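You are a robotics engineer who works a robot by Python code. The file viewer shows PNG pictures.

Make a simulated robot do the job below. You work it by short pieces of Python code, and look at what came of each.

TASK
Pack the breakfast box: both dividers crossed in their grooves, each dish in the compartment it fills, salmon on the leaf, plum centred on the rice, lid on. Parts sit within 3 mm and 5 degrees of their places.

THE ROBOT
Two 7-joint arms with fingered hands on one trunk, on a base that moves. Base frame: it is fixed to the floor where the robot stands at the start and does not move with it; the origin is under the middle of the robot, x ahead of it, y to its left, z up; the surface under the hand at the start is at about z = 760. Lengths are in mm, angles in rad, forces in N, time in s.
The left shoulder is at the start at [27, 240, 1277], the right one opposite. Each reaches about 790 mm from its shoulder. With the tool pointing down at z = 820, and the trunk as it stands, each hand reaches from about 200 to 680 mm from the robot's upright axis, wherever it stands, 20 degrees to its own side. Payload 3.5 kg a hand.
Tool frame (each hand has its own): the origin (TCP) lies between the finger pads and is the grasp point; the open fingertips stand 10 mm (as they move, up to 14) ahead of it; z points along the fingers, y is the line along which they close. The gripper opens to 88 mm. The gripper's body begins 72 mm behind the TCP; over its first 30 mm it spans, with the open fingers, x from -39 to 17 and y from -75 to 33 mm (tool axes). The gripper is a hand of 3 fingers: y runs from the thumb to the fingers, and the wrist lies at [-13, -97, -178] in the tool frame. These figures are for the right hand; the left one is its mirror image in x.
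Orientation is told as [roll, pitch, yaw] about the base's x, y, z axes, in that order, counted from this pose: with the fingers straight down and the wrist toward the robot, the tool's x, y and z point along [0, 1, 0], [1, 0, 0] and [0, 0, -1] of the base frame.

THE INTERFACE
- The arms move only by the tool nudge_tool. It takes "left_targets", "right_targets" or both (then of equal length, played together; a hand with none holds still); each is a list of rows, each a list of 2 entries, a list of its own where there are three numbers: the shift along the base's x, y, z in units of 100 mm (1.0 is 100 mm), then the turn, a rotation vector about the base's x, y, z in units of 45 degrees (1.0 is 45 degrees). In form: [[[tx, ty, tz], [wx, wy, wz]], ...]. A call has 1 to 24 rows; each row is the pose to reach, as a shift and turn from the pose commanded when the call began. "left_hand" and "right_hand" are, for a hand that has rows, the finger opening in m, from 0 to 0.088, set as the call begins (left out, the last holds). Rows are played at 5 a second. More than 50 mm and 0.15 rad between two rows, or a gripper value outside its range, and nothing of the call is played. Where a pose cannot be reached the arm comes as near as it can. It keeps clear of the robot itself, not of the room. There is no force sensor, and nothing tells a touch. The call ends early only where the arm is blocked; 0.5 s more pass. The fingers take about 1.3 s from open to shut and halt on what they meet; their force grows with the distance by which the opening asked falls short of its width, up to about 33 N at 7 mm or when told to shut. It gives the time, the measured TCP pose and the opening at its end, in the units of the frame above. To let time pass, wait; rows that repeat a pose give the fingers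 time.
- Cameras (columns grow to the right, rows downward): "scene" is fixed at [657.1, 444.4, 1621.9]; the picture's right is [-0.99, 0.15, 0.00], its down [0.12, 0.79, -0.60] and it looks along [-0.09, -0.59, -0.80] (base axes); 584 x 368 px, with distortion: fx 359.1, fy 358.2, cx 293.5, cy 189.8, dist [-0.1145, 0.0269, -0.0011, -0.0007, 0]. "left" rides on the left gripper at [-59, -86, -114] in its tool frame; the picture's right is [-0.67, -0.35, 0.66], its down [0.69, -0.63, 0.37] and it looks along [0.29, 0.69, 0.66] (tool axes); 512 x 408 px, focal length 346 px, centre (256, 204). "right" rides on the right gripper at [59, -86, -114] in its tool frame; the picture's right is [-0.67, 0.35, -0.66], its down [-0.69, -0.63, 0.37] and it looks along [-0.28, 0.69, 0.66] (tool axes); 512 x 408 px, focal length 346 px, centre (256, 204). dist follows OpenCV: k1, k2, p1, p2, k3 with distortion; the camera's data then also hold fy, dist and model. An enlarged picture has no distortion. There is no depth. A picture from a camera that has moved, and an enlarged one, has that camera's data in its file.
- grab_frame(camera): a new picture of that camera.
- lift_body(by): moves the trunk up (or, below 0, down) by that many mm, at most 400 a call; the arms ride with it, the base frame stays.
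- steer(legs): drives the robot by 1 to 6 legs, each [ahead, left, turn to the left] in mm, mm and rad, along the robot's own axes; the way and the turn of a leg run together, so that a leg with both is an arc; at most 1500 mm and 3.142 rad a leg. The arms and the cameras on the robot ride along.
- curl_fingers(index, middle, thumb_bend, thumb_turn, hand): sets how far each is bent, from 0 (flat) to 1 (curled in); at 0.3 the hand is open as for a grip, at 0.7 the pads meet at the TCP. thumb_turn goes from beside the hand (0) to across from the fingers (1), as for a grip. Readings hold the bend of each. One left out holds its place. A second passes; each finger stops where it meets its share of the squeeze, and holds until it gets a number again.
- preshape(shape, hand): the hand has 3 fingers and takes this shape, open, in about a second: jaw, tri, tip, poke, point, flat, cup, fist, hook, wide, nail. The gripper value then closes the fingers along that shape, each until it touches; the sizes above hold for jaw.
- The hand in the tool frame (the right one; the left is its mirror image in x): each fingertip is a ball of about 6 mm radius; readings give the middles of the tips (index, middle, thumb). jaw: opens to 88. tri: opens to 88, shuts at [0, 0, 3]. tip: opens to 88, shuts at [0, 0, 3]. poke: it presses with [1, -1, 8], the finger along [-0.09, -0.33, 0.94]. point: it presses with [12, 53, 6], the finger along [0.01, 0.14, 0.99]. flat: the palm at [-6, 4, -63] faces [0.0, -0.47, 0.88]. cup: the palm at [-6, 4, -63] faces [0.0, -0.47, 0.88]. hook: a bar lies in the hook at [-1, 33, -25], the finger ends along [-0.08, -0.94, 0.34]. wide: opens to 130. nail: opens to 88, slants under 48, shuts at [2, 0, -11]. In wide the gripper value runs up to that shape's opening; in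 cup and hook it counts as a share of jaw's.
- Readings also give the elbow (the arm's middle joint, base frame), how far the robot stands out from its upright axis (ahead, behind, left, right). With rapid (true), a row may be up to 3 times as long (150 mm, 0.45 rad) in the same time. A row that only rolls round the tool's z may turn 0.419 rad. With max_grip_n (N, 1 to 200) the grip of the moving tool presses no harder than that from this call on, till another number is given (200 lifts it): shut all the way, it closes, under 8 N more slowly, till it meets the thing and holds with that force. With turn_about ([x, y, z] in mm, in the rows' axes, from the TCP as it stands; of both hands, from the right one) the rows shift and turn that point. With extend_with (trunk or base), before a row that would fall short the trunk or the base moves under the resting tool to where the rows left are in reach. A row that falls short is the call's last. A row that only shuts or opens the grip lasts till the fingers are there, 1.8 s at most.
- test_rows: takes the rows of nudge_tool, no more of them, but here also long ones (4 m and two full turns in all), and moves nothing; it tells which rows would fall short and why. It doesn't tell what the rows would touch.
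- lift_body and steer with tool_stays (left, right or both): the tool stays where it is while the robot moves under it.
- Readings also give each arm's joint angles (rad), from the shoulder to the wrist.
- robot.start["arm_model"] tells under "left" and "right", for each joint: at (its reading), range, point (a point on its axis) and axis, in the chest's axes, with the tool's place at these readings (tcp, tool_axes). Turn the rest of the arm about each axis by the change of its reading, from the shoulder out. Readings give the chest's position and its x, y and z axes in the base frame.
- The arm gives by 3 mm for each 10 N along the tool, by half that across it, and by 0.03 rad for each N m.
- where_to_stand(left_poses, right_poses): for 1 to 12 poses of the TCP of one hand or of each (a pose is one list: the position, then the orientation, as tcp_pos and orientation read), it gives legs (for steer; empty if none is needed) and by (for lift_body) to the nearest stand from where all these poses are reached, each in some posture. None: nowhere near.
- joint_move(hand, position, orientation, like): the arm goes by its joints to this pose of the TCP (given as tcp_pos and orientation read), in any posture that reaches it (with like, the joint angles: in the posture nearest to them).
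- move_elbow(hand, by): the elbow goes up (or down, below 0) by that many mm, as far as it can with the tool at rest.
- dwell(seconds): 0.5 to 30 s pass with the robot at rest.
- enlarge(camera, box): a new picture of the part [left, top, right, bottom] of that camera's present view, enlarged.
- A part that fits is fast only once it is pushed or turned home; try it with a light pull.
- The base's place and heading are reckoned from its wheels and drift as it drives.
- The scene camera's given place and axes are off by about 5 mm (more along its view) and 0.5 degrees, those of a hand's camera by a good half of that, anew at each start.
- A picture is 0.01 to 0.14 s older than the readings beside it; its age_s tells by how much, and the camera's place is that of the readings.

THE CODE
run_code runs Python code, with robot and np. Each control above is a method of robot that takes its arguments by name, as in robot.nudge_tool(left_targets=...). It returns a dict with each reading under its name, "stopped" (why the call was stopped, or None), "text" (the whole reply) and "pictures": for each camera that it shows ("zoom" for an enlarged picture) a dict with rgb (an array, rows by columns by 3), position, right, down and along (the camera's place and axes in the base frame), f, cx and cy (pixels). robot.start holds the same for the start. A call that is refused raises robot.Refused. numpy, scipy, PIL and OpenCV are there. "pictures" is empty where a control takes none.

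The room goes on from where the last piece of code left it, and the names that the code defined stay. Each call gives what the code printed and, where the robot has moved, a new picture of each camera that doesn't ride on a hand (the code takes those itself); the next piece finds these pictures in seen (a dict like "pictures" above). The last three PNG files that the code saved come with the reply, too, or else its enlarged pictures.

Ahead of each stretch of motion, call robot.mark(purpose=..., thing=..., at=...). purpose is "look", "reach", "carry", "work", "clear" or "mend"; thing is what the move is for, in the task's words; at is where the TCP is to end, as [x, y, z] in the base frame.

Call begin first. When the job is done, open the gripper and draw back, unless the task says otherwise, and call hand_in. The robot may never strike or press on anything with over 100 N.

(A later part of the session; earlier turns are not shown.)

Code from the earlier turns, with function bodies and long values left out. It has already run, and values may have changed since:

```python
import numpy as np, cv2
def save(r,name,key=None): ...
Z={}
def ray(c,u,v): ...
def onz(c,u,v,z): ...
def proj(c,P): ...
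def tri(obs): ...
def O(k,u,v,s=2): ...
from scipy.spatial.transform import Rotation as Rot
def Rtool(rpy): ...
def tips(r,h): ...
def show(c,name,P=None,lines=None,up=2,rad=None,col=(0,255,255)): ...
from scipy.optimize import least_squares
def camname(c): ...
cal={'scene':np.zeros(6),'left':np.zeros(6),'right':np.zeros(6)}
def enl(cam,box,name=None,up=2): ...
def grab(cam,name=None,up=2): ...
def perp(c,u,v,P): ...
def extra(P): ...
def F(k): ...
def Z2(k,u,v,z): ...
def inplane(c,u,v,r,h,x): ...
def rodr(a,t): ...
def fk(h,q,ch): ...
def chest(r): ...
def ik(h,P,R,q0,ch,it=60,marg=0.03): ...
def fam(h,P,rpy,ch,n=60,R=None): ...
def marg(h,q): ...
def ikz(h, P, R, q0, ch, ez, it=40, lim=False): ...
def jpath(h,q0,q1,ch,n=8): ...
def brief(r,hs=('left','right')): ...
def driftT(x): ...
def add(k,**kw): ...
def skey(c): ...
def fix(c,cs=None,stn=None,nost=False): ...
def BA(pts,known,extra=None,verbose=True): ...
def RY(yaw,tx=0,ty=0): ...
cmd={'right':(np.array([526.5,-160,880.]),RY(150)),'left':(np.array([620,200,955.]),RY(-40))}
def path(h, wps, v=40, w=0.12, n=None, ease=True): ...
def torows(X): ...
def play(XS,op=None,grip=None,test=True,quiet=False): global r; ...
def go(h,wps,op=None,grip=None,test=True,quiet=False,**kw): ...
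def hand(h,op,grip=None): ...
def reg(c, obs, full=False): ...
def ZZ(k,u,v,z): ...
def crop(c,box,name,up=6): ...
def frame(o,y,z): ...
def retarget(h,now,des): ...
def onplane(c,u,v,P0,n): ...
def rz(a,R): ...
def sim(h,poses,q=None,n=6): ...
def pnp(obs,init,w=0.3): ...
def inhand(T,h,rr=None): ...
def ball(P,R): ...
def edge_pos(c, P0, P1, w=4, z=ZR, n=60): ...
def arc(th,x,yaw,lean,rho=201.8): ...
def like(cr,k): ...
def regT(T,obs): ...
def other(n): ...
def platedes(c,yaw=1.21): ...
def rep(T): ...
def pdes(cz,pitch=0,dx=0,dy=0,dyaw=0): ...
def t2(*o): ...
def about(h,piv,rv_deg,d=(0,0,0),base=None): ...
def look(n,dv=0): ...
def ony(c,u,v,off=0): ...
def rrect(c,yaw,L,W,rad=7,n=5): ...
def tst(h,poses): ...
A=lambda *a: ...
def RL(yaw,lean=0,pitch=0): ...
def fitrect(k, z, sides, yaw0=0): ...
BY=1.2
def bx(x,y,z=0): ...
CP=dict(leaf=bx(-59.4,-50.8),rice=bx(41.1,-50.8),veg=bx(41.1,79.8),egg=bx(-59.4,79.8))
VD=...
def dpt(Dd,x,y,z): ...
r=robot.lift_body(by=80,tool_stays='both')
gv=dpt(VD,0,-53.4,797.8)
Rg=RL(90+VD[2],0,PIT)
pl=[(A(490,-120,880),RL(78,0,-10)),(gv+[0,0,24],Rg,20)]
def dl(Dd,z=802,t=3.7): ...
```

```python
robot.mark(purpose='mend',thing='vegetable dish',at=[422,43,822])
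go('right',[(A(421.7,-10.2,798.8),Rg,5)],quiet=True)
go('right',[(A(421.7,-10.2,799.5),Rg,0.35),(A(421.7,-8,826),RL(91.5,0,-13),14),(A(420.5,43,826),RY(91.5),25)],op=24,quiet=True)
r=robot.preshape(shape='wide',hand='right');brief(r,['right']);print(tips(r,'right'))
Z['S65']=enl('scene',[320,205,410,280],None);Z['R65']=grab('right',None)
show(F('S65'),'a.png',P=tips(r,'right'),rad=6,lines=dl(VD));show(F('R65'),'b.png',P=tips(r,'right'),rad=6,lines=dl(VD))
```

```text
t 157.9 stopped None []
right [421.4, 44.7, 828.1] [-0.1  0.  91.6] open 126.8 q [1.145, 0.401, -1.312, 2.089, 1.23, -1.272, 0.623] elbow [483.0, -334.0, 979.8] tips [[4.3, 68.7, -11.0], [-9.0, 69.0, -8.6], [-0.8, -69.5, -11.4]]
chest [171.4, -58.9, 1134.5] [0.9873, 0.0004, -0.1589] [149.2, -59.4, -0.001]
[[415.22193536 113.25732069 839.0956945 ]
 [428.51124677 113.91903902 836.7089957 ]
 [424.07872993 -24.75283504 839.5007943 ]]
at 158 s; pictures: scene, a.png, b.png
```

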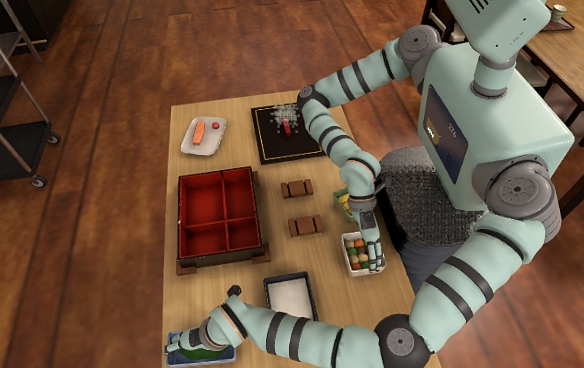

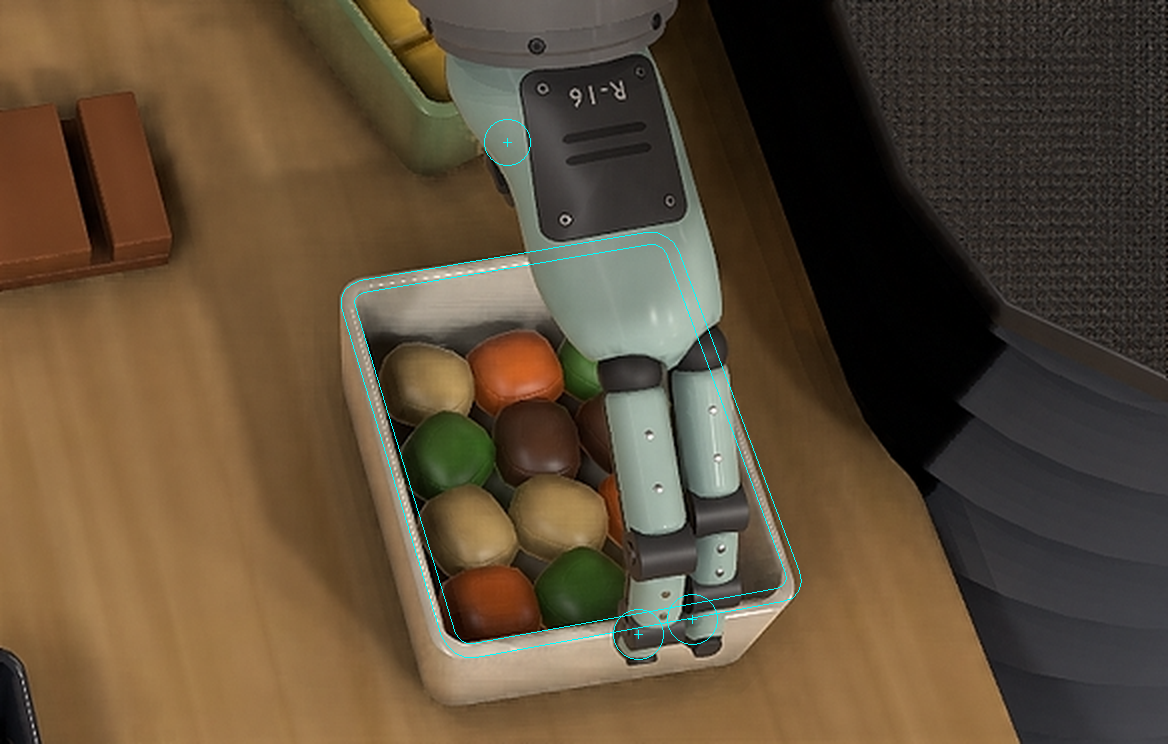

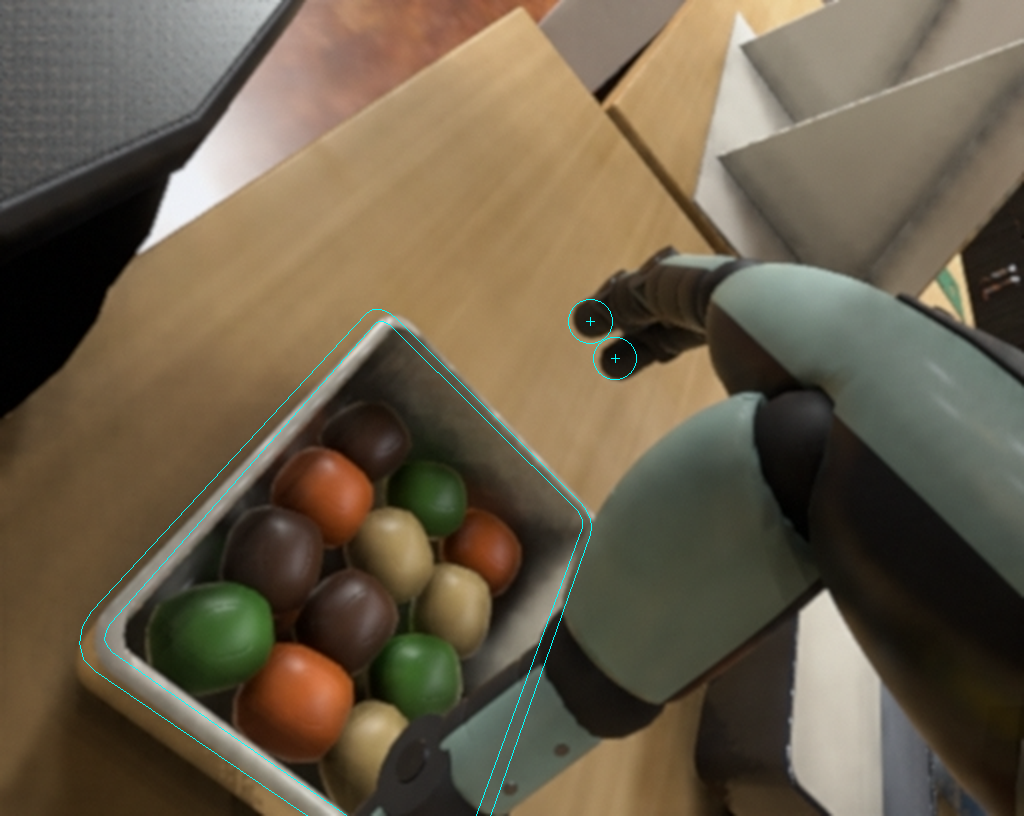

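```python
robot.mark(purpose='reach',thing='vegetable dish',at=[421,43,794])
go('right',[(A(420.8,43.4,794.0),RY(91.1),10)],quiet=True);brief(r,['right'])
hand('right',104,grip=12);print(tips(r,'right'))
robot.mark(purpose='carry',thing='vegetable dish',at=[823,-49,813])
go('right',[(A(420.8,43.4,806),RY(91.1),4)]);print(tips(r,'right'))
Z['S66']=enl('scene',[320,205,410,280],None);Z['R66']=grab('right',None)
VD[0]=422.5;VD[2]=1.1
show(F('S66'),'a.png',P=tips(r,'right'),rad=6,lines=dl(VD,814));show(F('R66'),'b.png',P=tips(r,'right'),rad=6,lines=dl(VD,814))
```

```text
t 159.1 stopped None ["right joints allow a turn about the tool's z of: [1.396, -4.538]"]
right [420.5, 44.8, 793.7] [ 0.1 -0.1 91. ] open 129.7 q [1.073, 0.393, -1.351, 2.032, 1.15, -1.213, 0.562] elbow [471.1, -337.2, 966.4] tips [[4.9, 70.1, -11.8], [-8.7, 71.5, -10.2], [-0.2, -71.1, -13.2]]
chest [171.1, -58.9, 1134.5] [0.9873, 0.0004, -0.1586] [149.2, -59.4, -0.001]
t 160.2 stopped None ["right joints allow a turn about the tool's z of: [1.396, -4.538]"]
right [420.6, 45.1, 794.2] [ 0.1  0.1 91. ] open 115.1 q [1.073, 0.393, -1.351, 2.032, 1.15, -1.215, 0.564] elbow [471.1, -337.2, 966.4] tips [[4.9, 59.4, -3.7], [-8.5, 58.4, -1.9], [0.5, -65.3, -7.5]]
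chest [171.0, -58.7, 1134.5] [0.9874, 0.0004, -0.1585] [149.2, -59.4, -0.001]
right cmd [420.8  43.4 794. ] err [-0.2  1.7  0.2] [-0.06  0.06 -0.06]
[[414.62320831 104.40470738 797.84549631]
 [428.03741743 103.64694333 796.03309812]
 [421.29607893 -20.19061386 801.76579249]]
t 161.3 stopped None ["right joints allow a turn about the tool's z of: [1.396, -4.538]"]
right [421.9, 44.1, 805.8] [-0.1  0.1 91. ] open 105.1 q [1.1, 0.394, -1.339, 2.053, 1.176, -1.237, 0.59] elbow [476.9, -335.9, 971.6] tips [[4.7, 60.0, -3.2], [-8.8, 57.9, -0.6], [0.4, -61.1, -3.7]]
chest [171.2, -58.8, 1134.5] [0.9873, 0.0004, -0.1587] [149.2, -59.4, -0.001]
right cmd [420.8  43.4 806. ] err [ 1.1  0.7 -0.2] [-0.06 -0.06 -0.06]
[[416.1053639  104.00761309 808.93529681]
 [429.64399267 102.15115922 806.3508994 ]
 [422.60848219 -16.9934957  809.56069629]]
at 161 s; pictures: scene, a.png, b.png
```

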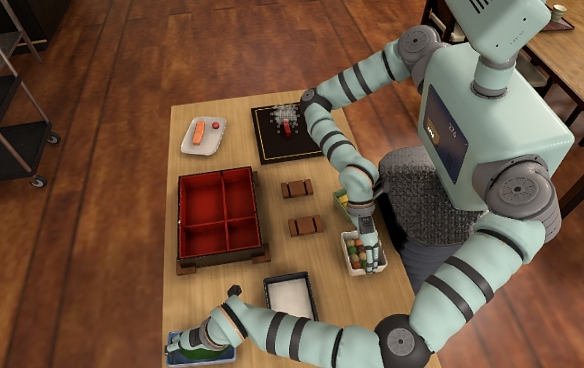

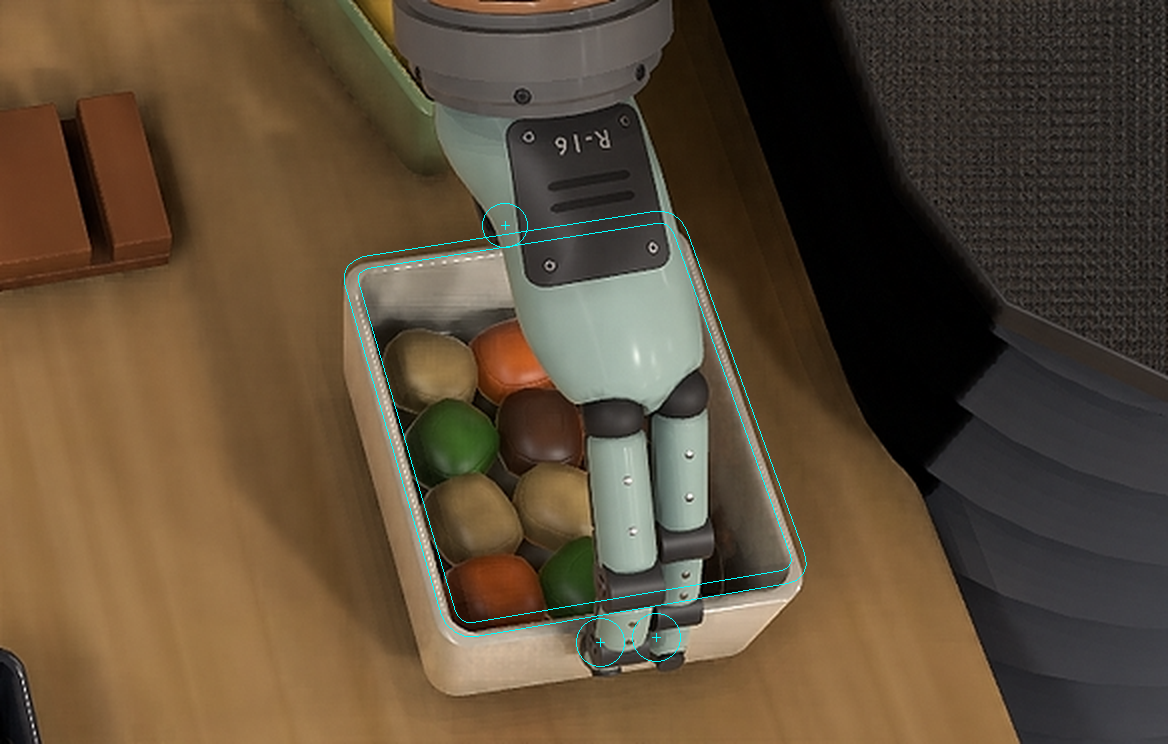

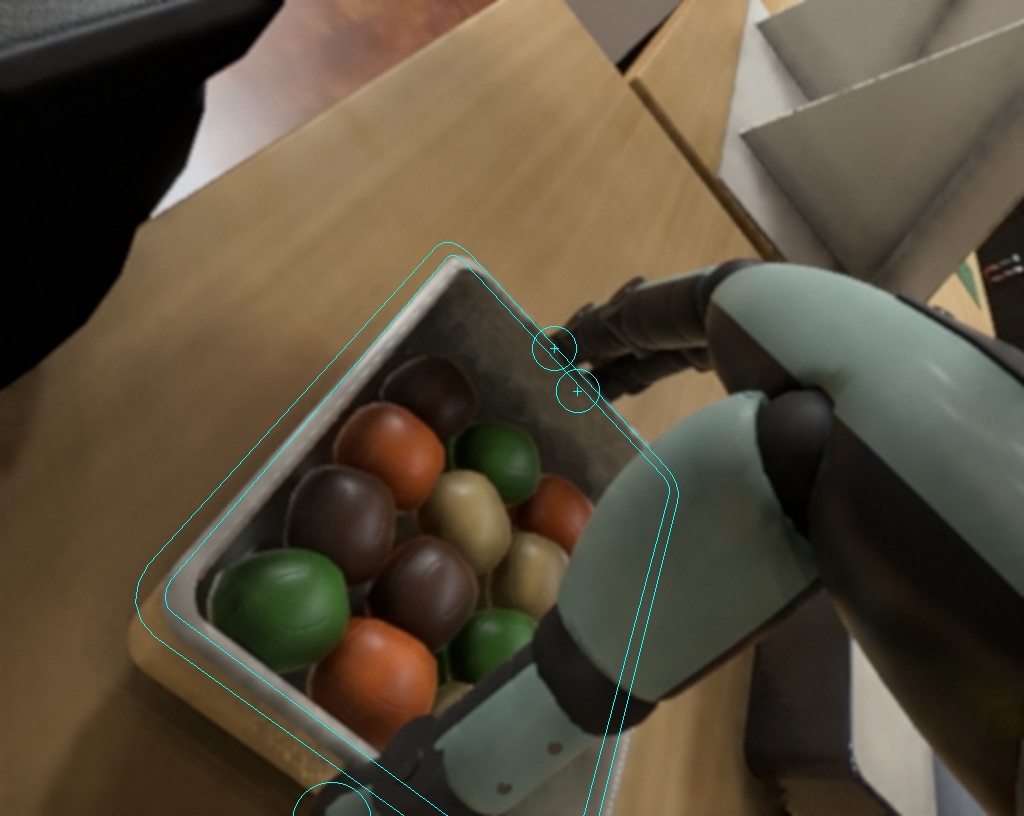

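```python
Z['R66b']=enl('right',[60,100,360,408],'R66b.png')
show(F('S66'),'a.png');show(F('R65'),'b.png')
```

```text
at 161 s; pictures: R66b.png, a.png, b.png
```

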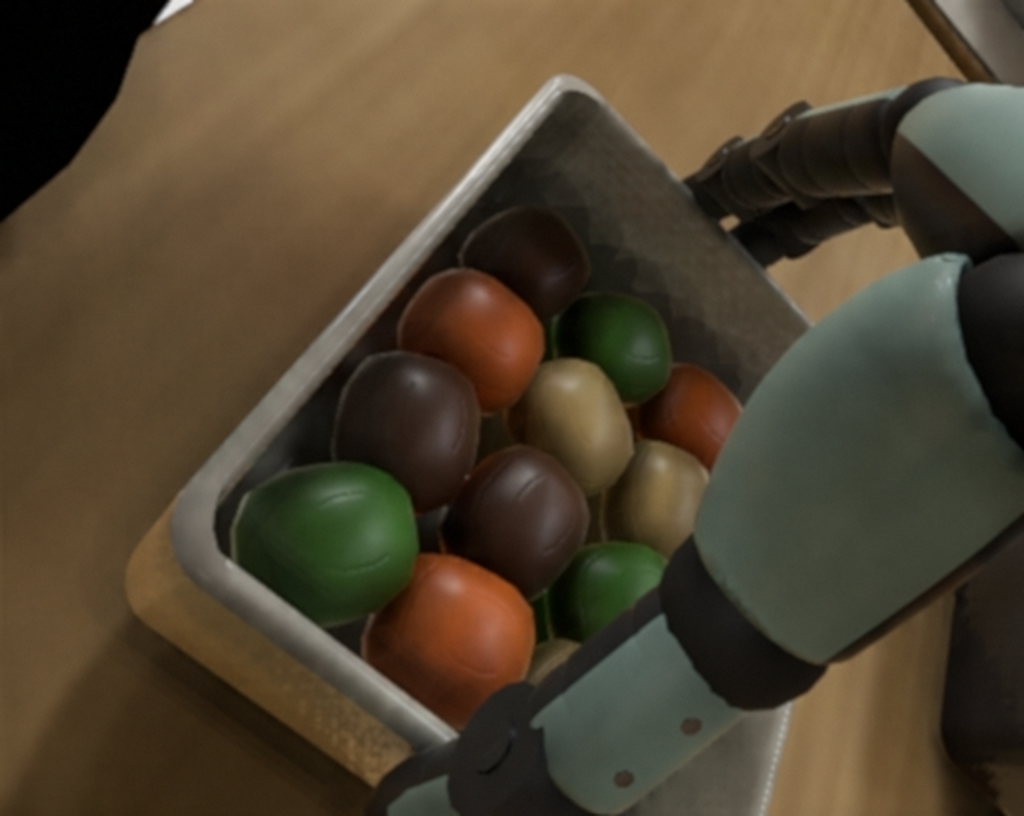

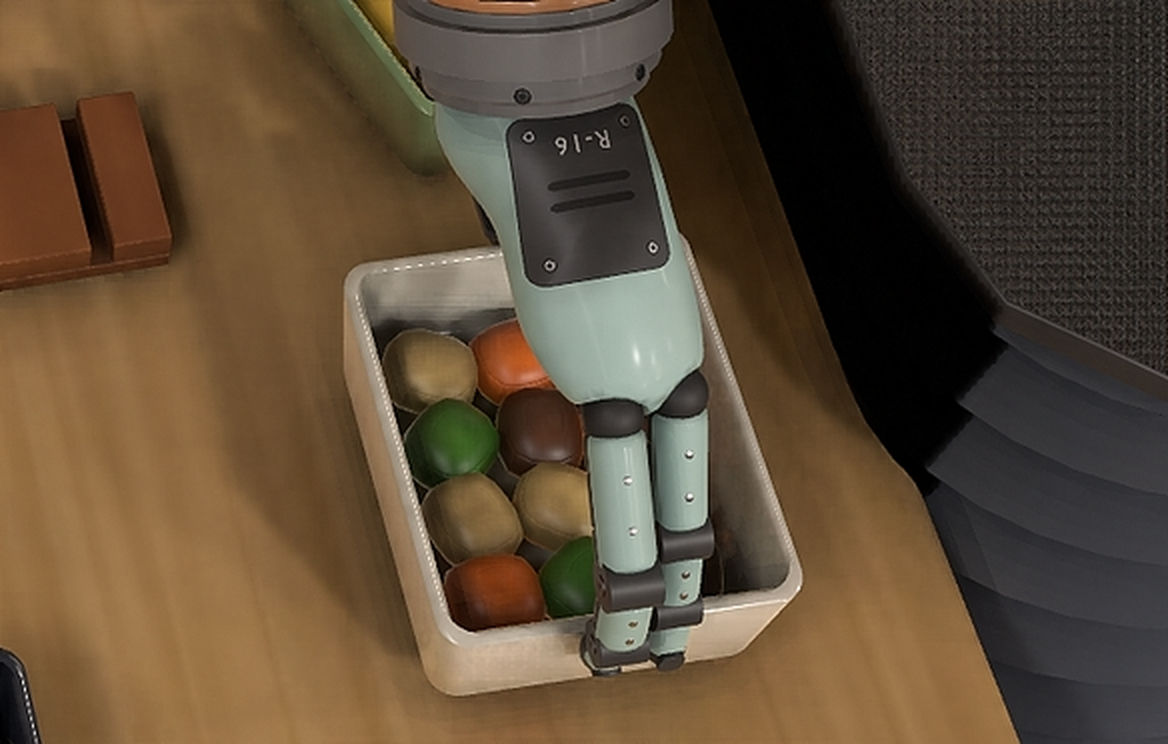

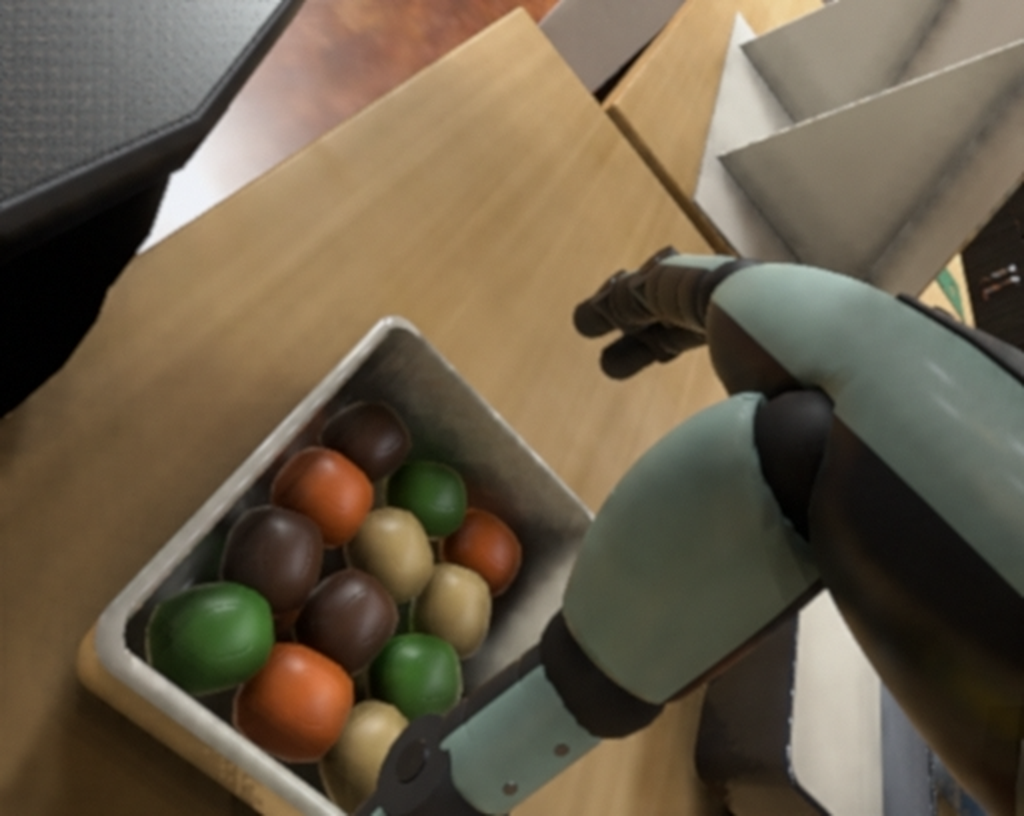

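```python
def rimcurves(L,W,t=3.7): return {'o':rrect([0,0,0],0,L-0.4,W-0.4,7.5,8),'i':rrect([0,0,0],0,L-0.4-2*t,W-0.4-2*t,3.8,8)}
def cdist(c,u,v,C):
    q=proj(c,C);p=np.array([u/2,v/2]);a=q[:-1];b=q[1:];d=b-a;t=np.clip(((p-a)*d).sum(1)/np.maximum((d*d).sum(1),1e-9),0,1);e=p-(a+d*t[:,None]);i=np.argmin((e*e).sum(1))
    dist=(C[i]-c['position'])@c['along'];return np.sign(d[i,0]*e[i,1]-d[i,1]*e[i,0])*np.linalg.norm(e[i])*dist/c['f']
def dishfit(obs,L,W,init,prior=(20,20,20,10,10,10),w=0.3):
    Cs=rimcurves(L,W)
    def mk(s): return init[0]+s[:3],Rot.from_rotvec(np.radians(s[3:])).as_matrix()@init[1]
    def rs(s):
        o,R=mk(s);return np.array([cdist(c,u,v,o+Cs[k]@R.T) for c,k,pts in obs for u,v in pts])
    s=least_squares(lambda s:np.r_[s/np.array(prior),rs(s)/w],np.zeros(6),loss='soft_l1').x;o,R=mk(s)
    print('dish',o.round(1),'rpy',np.degrees(Rot.from_matrix(R).as_euler('xyz')).round(2),'res',np.abs(rs(s)).max().round(2),np.std(rs(s)).round(2));return o,R
def Rzd(a): return Rot.from_rotvec([0,0,np.radians(a)]).as_matrix()
def camadj(c,s):
    d=dict(c);B=np.array([c['right'],c['down'],c['along']]).T;d['position']=c['position']+B@s[:3];d['right'],d['down'],d['along']=(B@Rot.from_rotvec(s[3:]/1000).as_matrix()).T;return d
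V0=dishfit([(F('S65'),'o',[(365,277),(525,255),(343,310),(433,630),(475,656),(775,607),(797,575),(735,400)])],VD[3],VD[4],(A(422.5,43.2,802),Rzd(1.1)),prior=(20,20,.01,.01,.01,10))
Cs=rimcurves(VD[3],VD[4]);o65=[('o',[(375,326),(105,612),(415,328),(588,510),(110,680),(300,812)]),('i',[(385,338),(130,622),(140,668),(330,795)])]
f=lambda s:np.array([cdist(camadj(F('R65'),s),u,v,V0[0]+Cs[k]@V0[1].T) for k,pts in o65 for u,v in pts])
sR=least_squares(lambda s:np.r_[s/np.array([2,2,2,5,5,5]),f(s)/0.3],np.zeros(6)).x;print(sR.round(1),f(sR).round(1),cal['right'])
Rc=camadj(F('R66b'),sR)
V1=dishfit([(Rc,'o',[(548,82),(180,495),(590,87),(808,320),(192,585),(410,745),(790,712),(770,805)]),(Rc,'i',[(556,105),(222,503),(232,562),(455,730)]),
 (F('S66'),'o',[(370,262),(495,246),(346,295),(437,620),(475,642),(580,628),(780,600),(690,245),(800,570)]),(F('S66'),'i',[(480,631),(770,589)])],VD[3],VD[4],(A(422.5,43.2,812),Rzd(1.1)))
print('tips in dish frame',((tips(r,'right')-V1[0])@V1[1]).round(1))
```

```text
dish [422.1  43.5 802. ] rpy [-0.    0.    0.69] res 0.41 0.22
[-2.5 -1.5  0.7 -0.1  0.1 -0.1] [ 0.   0.5  0.3 -0.4  0.7  0.1 -0.4 -0.2  0.3 -1.3] [ 0.6236578   2.9294495   0.98809433  1.04740298 -0.45390752  3.28881985]
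dish [423.5  45.1 811.9] rpy [-0.4  -0.95  0.28] res 0.91 0.39
tips in dish frame [[ -7.2  59.   -2.5]
 [  6.3  57.1  -5.3]
 [ -1.2 -62.1  -2.8]]
at 161 s; pictures: none, as the robot has not moved
```

```python
cal['right']=cal['right']+sR
def dishdes(n,zr,yaw,dx=0,dy=0,tilt=(0,0,0)): return CP[n]+A(dx,dy,zr),Rot.from_rotvec(np.radians(tilt)).as_matrix()@Rzd(yaw)
H=retarget('right',V1,dishdes('veg',866,BY-90));print(H[0])
pl=[(A(424,42,845),RY(89),14),(A(560,10,882),RY(58),32),(A(770,-38,878),RY(10),32),(H[0],H[1],16)]
sim('right',[p[:2] for p in pl])
go('right',pl,w=0.10);print(tips(r,'right'))
Z['S67']=enl('scene',[165,185,285,270],'S67.png');Z['R67']=grab('right','R67.png')
```

```text
[821.51754958 -46.1663772  860.09163917]
right [424.  42. 845.] q [ 1.17  0.42 -1.29  2.12  1.25 -1.31  0.7 ] e 0.0 elbow [ 491. -335.  992.] minz 973 marg 0.39
right [560.  10. 882.] q [ 1.24  0.54 -1.13  1.98  1.25 -1.41  1.04] e 0.0 elbow [ 501. -364. 1026.] minz 998 marg 0.53
right [770. -38. 878.] q [ 1.36  0.38 -1.05  1.27  1.1  -1.48  1.41] e 0.0 elbow [ 518. -307. 1049.] minz 1028 marg 0.78
right [822. -46. 860.] q [ 1.42  0.26 -1.05  0.9   1.04 -1.32  1.34] e 0.0 elbow [ 519. -266. 1055.] minz 1049 marg 0.66
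t 166.0 stopped None ["right joints allow a turn about the tool's z of: [0.524, -1.047]"]
right [822.0, -45.6, 859.7] [ 0.7 -0.4  1.9] open 102.8 q [1.417, 0.253, -1.033, 0.911, 1.033, -1.337, 1.344] elbow [516.4, -264.8, 1052.0] tips [[5.2, 57.5, -1.6], [-8.8, 57.9, -0.6], [0.4, -58.7, -3.4]]
chest [171.8, -58.8, 1134.3] [0.9872, 0.0003, -0.1593] [149.2, -59.4, -0.001]
right cmd [821.5 -46.2 860.1] err [ 0.5  0.6 -0.4] [-0.2   0.   -0.13]
[[879.28475222 -38.52733436 861.76991876]
 [880.15424166 -52.4920669  860.59083732]
 [763.2978372  -47.18191362 862.69393249]]
at 166 s; pictures: scene, S67.png, R67.png
```

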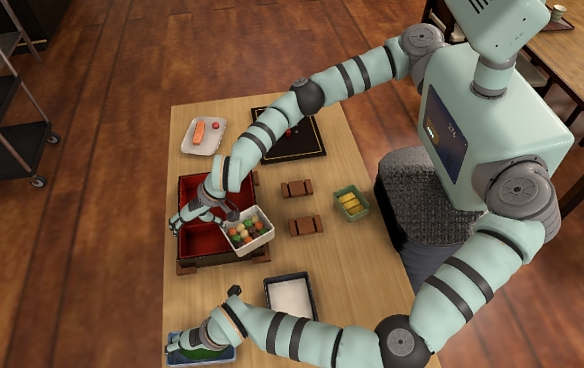

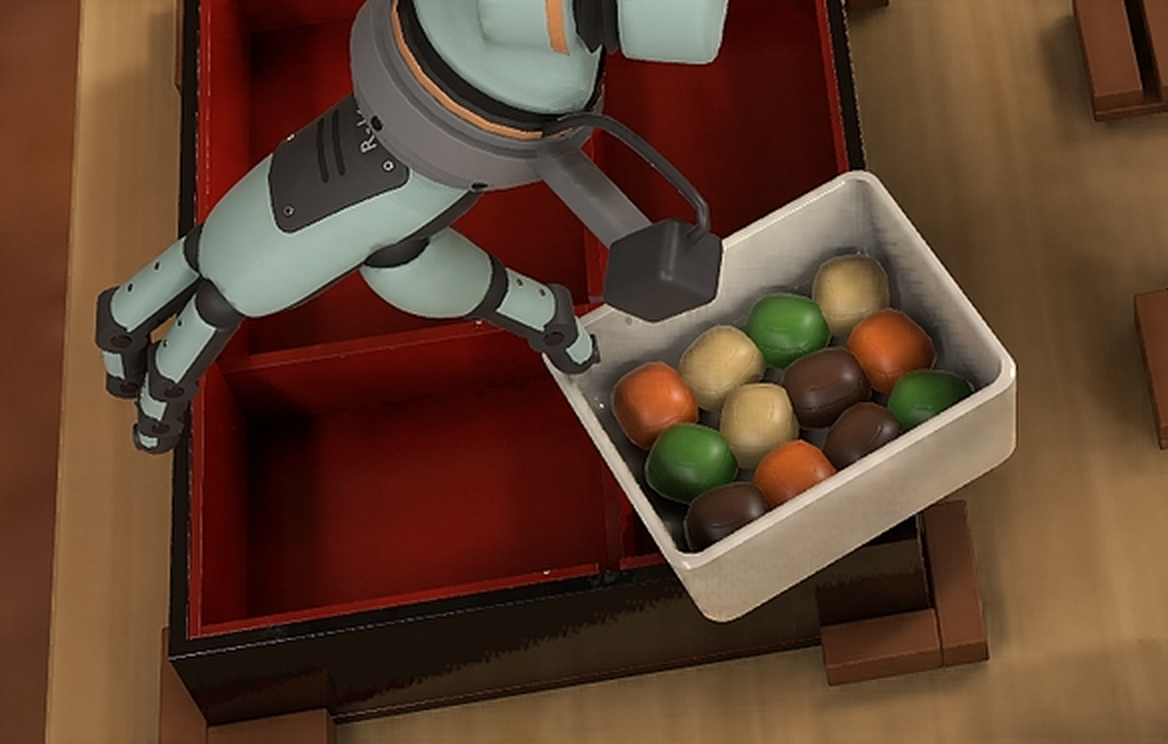

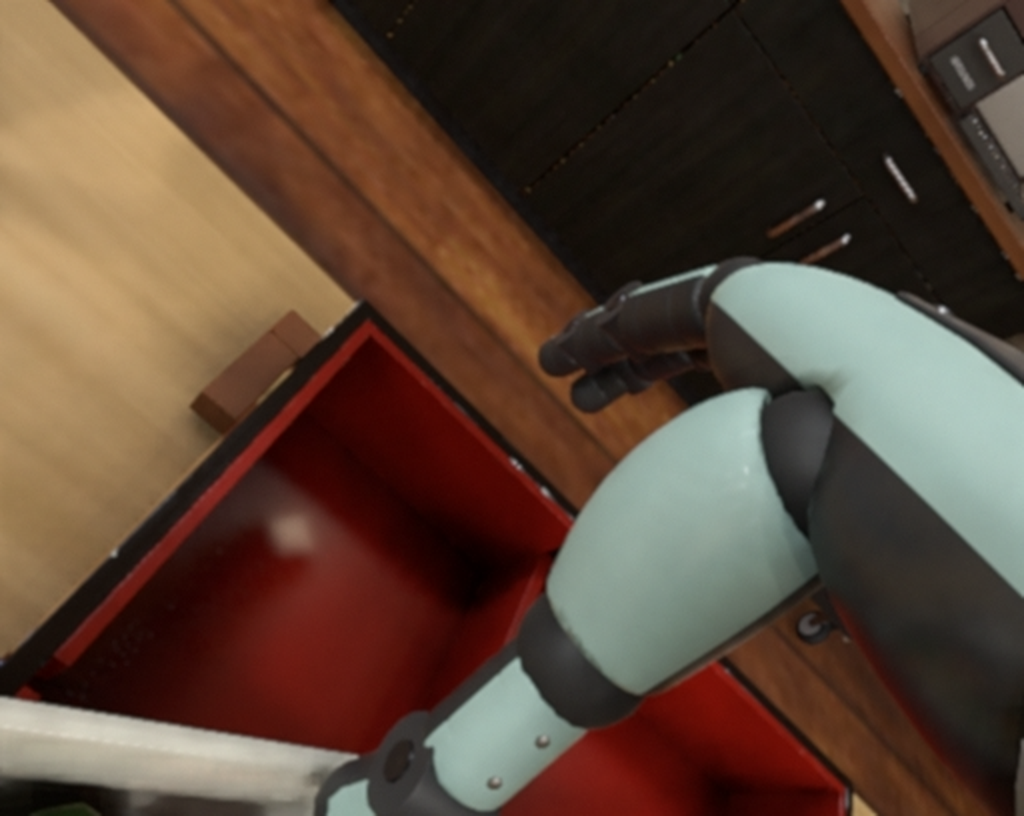

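```python
Z['S68']=enl('scene',[208,196,288,262],'S68.png')
def rimcurves(L,W,t=3.7,ins=3.3,H=41.5): return {'o':rrect([0,0,0],0,L-0.4,W-0.4,7.5,8),'i':rrect([0,0,0],0,L-0.4-2*t,W-0.4-2*t,3.8,8),'b':rrect([0,0,-H],0,L-2*ins,W-2*ins,6,8)}
for ins in (2,3,4,5):
    Cb=rimcurves(94.58,110.31,ins=ins)['b'];print(ins,[round(cdist(F('Sveg'),u,v,A(421.62,43.21,802)+Cb@Rzd(1.77).T),1) for u,v in [(425,692),(790,629),(372,655),(258,262)]])
Z['R68']=enl('right',[0,300,200,408],'R68.png')
```

```text
2 [np.float64(-2.4), np.float64(-1.7), np.float64(-2.0), np.float64(-2.6)]
3 [np.float64(-1.4), np.float64(-0.7), np.float64(-0.9), np.float64(-1.6)]
4 [np.float64(-0.5), np.float64(0.2), np.float64(0.1), np.float64(-0.7)]
5 [np.float64(0.5), np.float64(1.2), np.float64(1.1), np.float64(0.3)]
at 166 s; pictures: S68.png, R68.png
```

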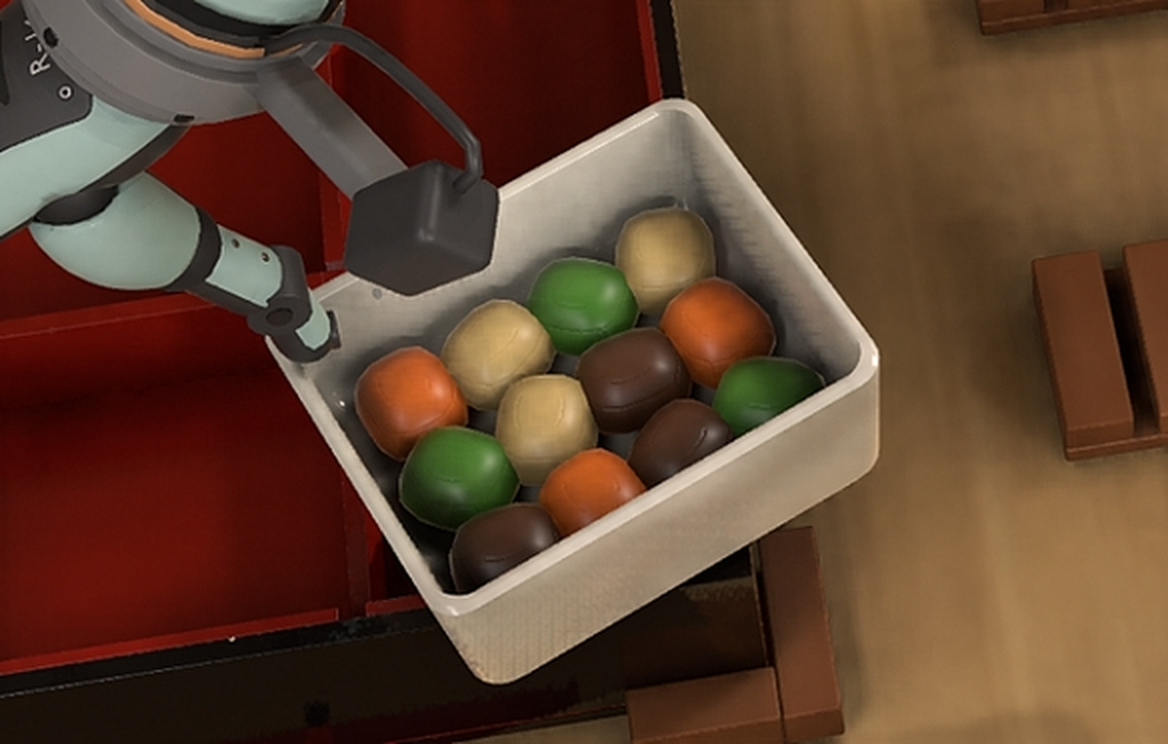

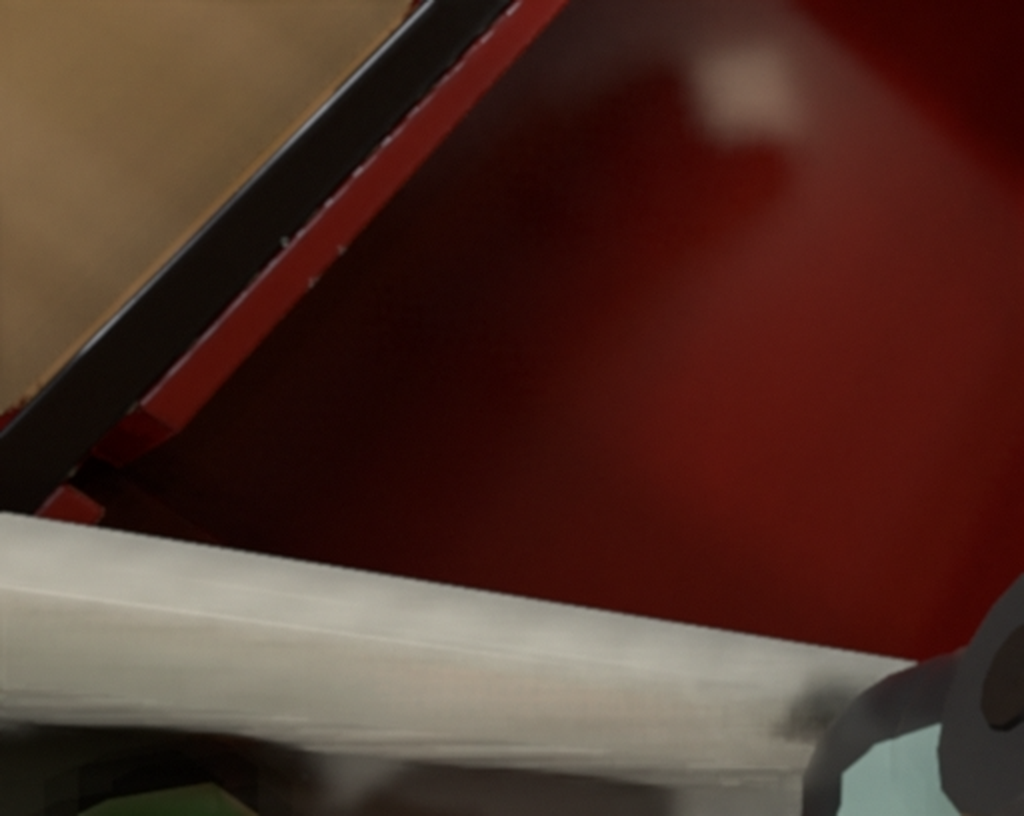

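```python
def rimcurves(L,W,t=3.7,ins=4.2,H=41.5): return {'o':rrect([0,0,0],0,L-0.4,W-0.4,7.5,8),'i':rrect([0,0,0],0,L-0.4-2*t,W-0.4-2*t,3.8,8),'b':rrect([0,0,-H],0,L-2*ins,W-2*ins,6,8)}
S=F('S68');Rc=F('R68')
obs=[(S,'o',[(505,186),(655,104),(315,289),(700,110),(872,342),(865,388),(470,613),(275,358),(430,600)]),(S,'i',[(465,594),(848,378),(690,122),(858,345),(443,585),(308,378)]),(S,'b',[(520,677),(865,478),(474,668)]),
(Rc,'o',[(10,512),(900,659)]),(Rc,'i',[(10,588),(800,690)])]
V2=dishfit(obs,VD[3],VD[4],(A(715,-30,850),Rzd(-70)),prior=(40,40,40,20,20,20))
Cs=rimcurves(VD[3],VD[4]);L_=[V2[0]+Cs[k]@V2[1].T for k in 'oib']
show(S,'a.png',lines=L_);print(L_[0][3::8].round(1),L_[2][3::8].round(1));print(V2[1].round(3))
```

```text
dish [706.4 -31.9 866.1] rpy [ -1.57   4.27 -65.6 ] res 1.26 0.52
[[772.6 -51.5 861.3]
 [736.7  30.4 867.9]
 [640.3 -12.2 870.9]
 [676.2 -94.2 864.2]] [[765.6 -47.3 820.3]
 [732.5  28.1 826.4]
 [642.6 -11.8 829.1]
 [675.8 -87.2 823. ]]
[[ 0.412  0.91   0.056]
 [-0.908  0.415 -0.056]
 [-0.074 -0.027  0.997]]
at 166 s; pictures: a.png
```

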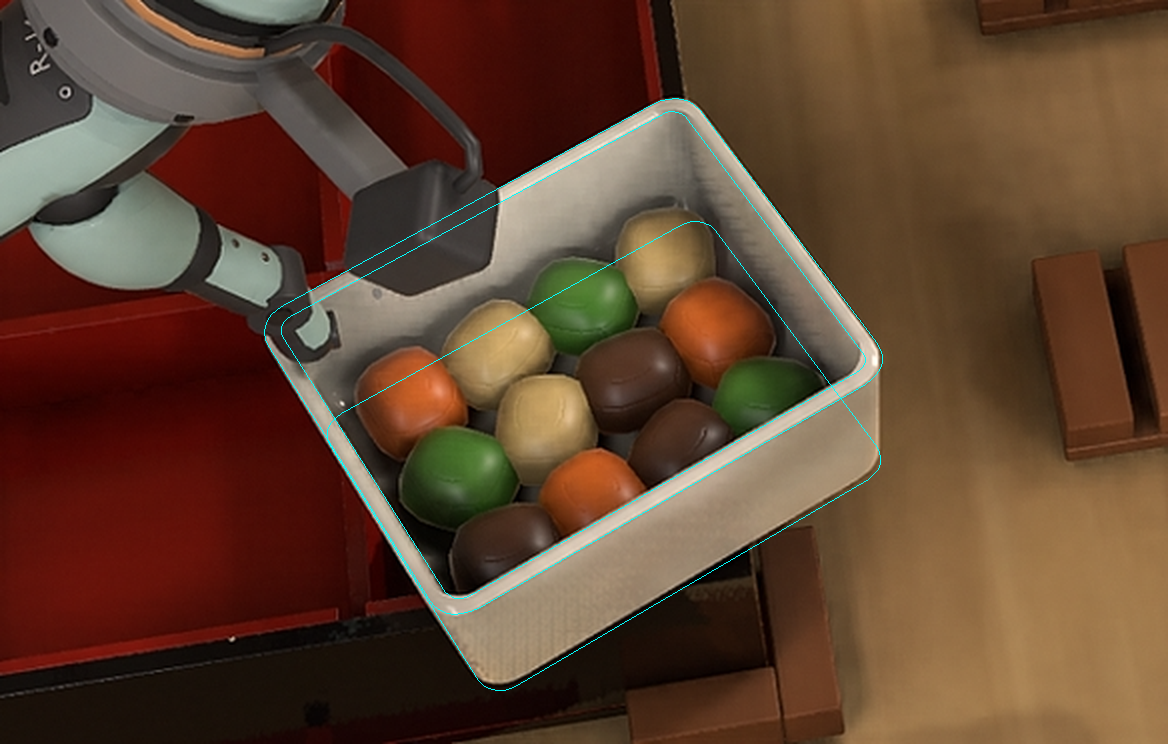

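```python
V2=dishfit(obs,VD[3],VD[4],(A(707,-36,858.8),Rzd(-66)),prior=(40,40,.3,3,3,20))
V2b=dishfit([o for o in obs if o[1]!='b'],VD[3],VD[4],(A(707,-36,858.8),Rzd(-66)),prior=(40,40,3,3,3,20))
L_=[V2b[0]+Cs[k]@V2b[1].T for k in 'oib']
show(S,'a.png',lines=L_,P=tips(r,'right'),rad=7);show(F('R67'),'b.png',lines=L_,P=tips(r,'right'),rad=7)
print('tips in dish frame',((tips(r,'right')-V2b[0])@V2b[1]).round(1))
Z['L68']=grab('left','L68.png')
```

```text
dish [706.9 -33.4 863.4] rpy [ -1.54   3.97 -65.6 ] res 1.55 0.63
dish [706.4 -31.6 866.3] rpy [ -1.39   4.28 -65.57] res 0.86 0.43
tips in dish frame [[ 77.9 154.5   5. ]
 [ 91.1 149.5   4.7]
 [ 37.9  45.4   0.3]]
at 166 s; pictures: a.png, b.png, L68.png
```

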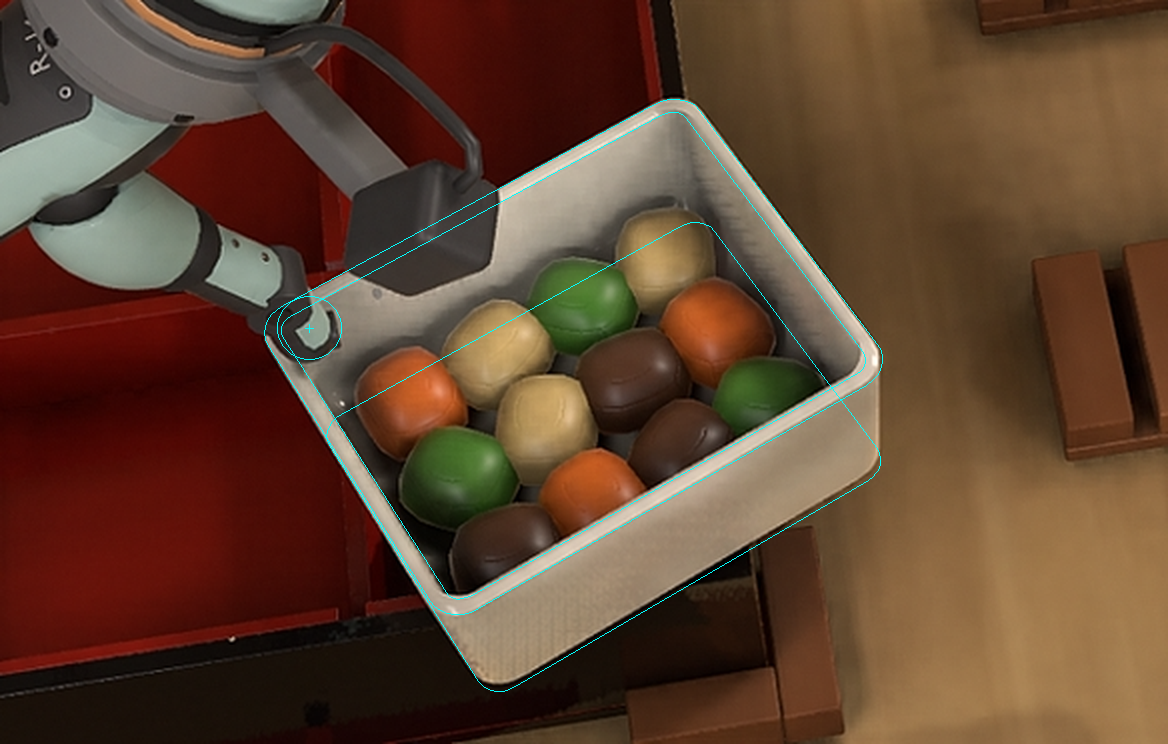

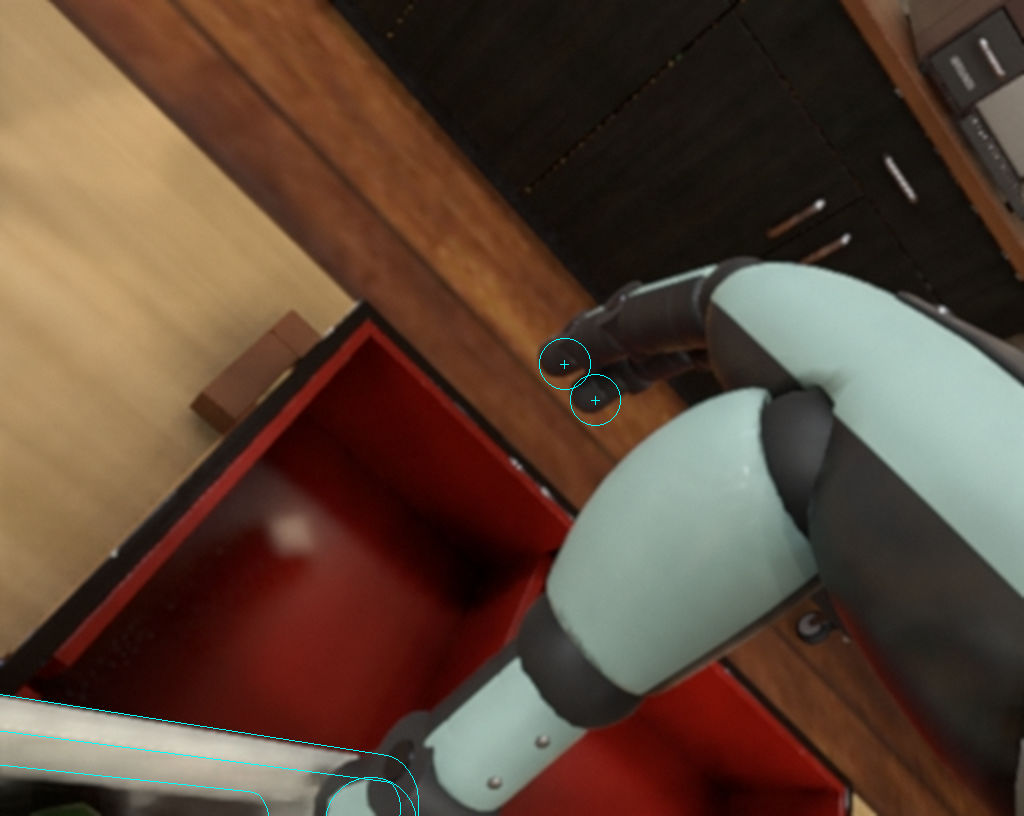

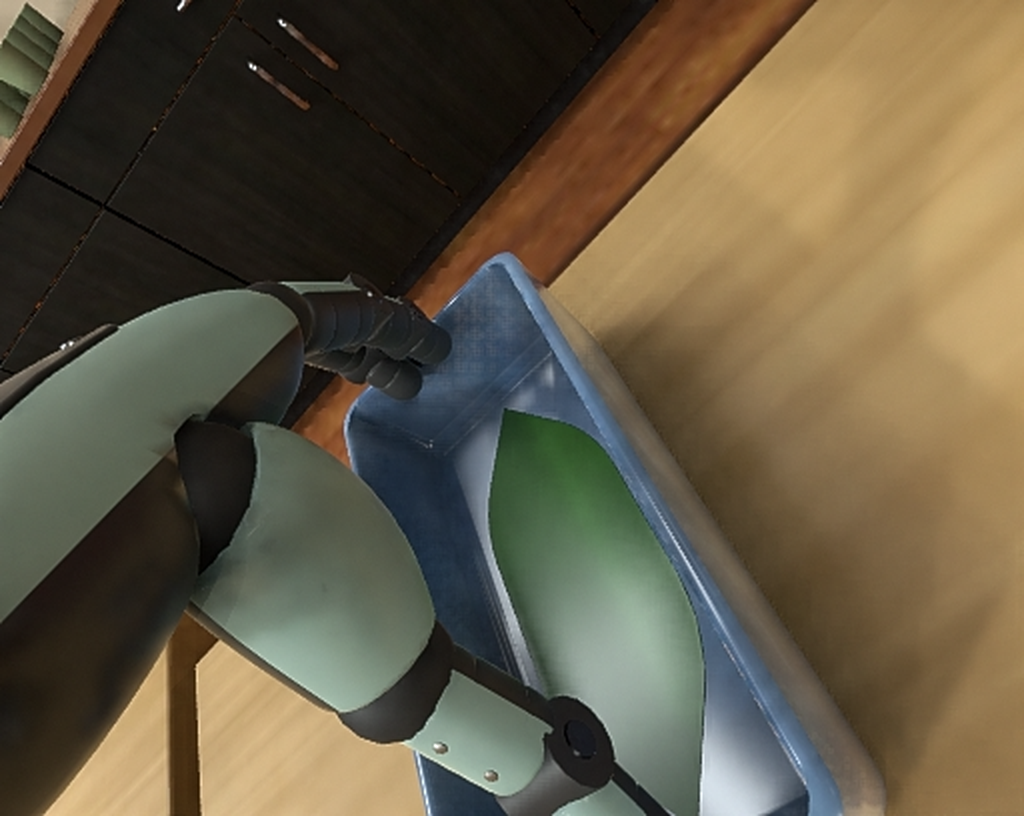

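```python
oS=[o for o in obs if o[0] is S]
V2=dishfit(oS,VD[3],VD[4],(A(707,-36,858.8),Rzd(-66)),prior=(40,40,.01,.01,.01,20))
V2b=dishfit(oS,VD[3],VD[4],(A(707,-36,858.8),Rzd(-66)),prior=(40,40,.5,10,10,20))
L_=[V2[0]+Cs[k]@V2[1].T for k in 'oib']
show(S,'a.png',lines=L_)
L_=[V2b[0]+Cs[k]@V2b[1].T for k in 'oib']
show(S,'b.png',lines=L_);print(L_[2][3::8].round(1))
print('tips in dish frame',((tips(r,'right')-V2[0])@V2[1]).round(1)[2],((tips(r,'right')-V2b[0])@V2b[1]).round(1)[2])
Z['S68c']=enl('scene',[168,160,270,280],'S68c.png')
```

```text
dish [706.1 -35.9 858.8] rpy [ -0.     0.   -64.68] res 1.87 1.08
dish [706.8 -36.2 859. ] rpy [ -1.98   3.51 -65.89] res 1.0 0.45
[[765.9 -52.5 813.3]
 [733.1  23.1 818.4]
 [643.1 -16.4 821.8]
 [675.9 -92.  816.8]]
tips in dish frame [34.6 46.9  3.9] [32.8 46.8  7.4]
at 166 s; pictures: a.png, b.png, S68c.png
```

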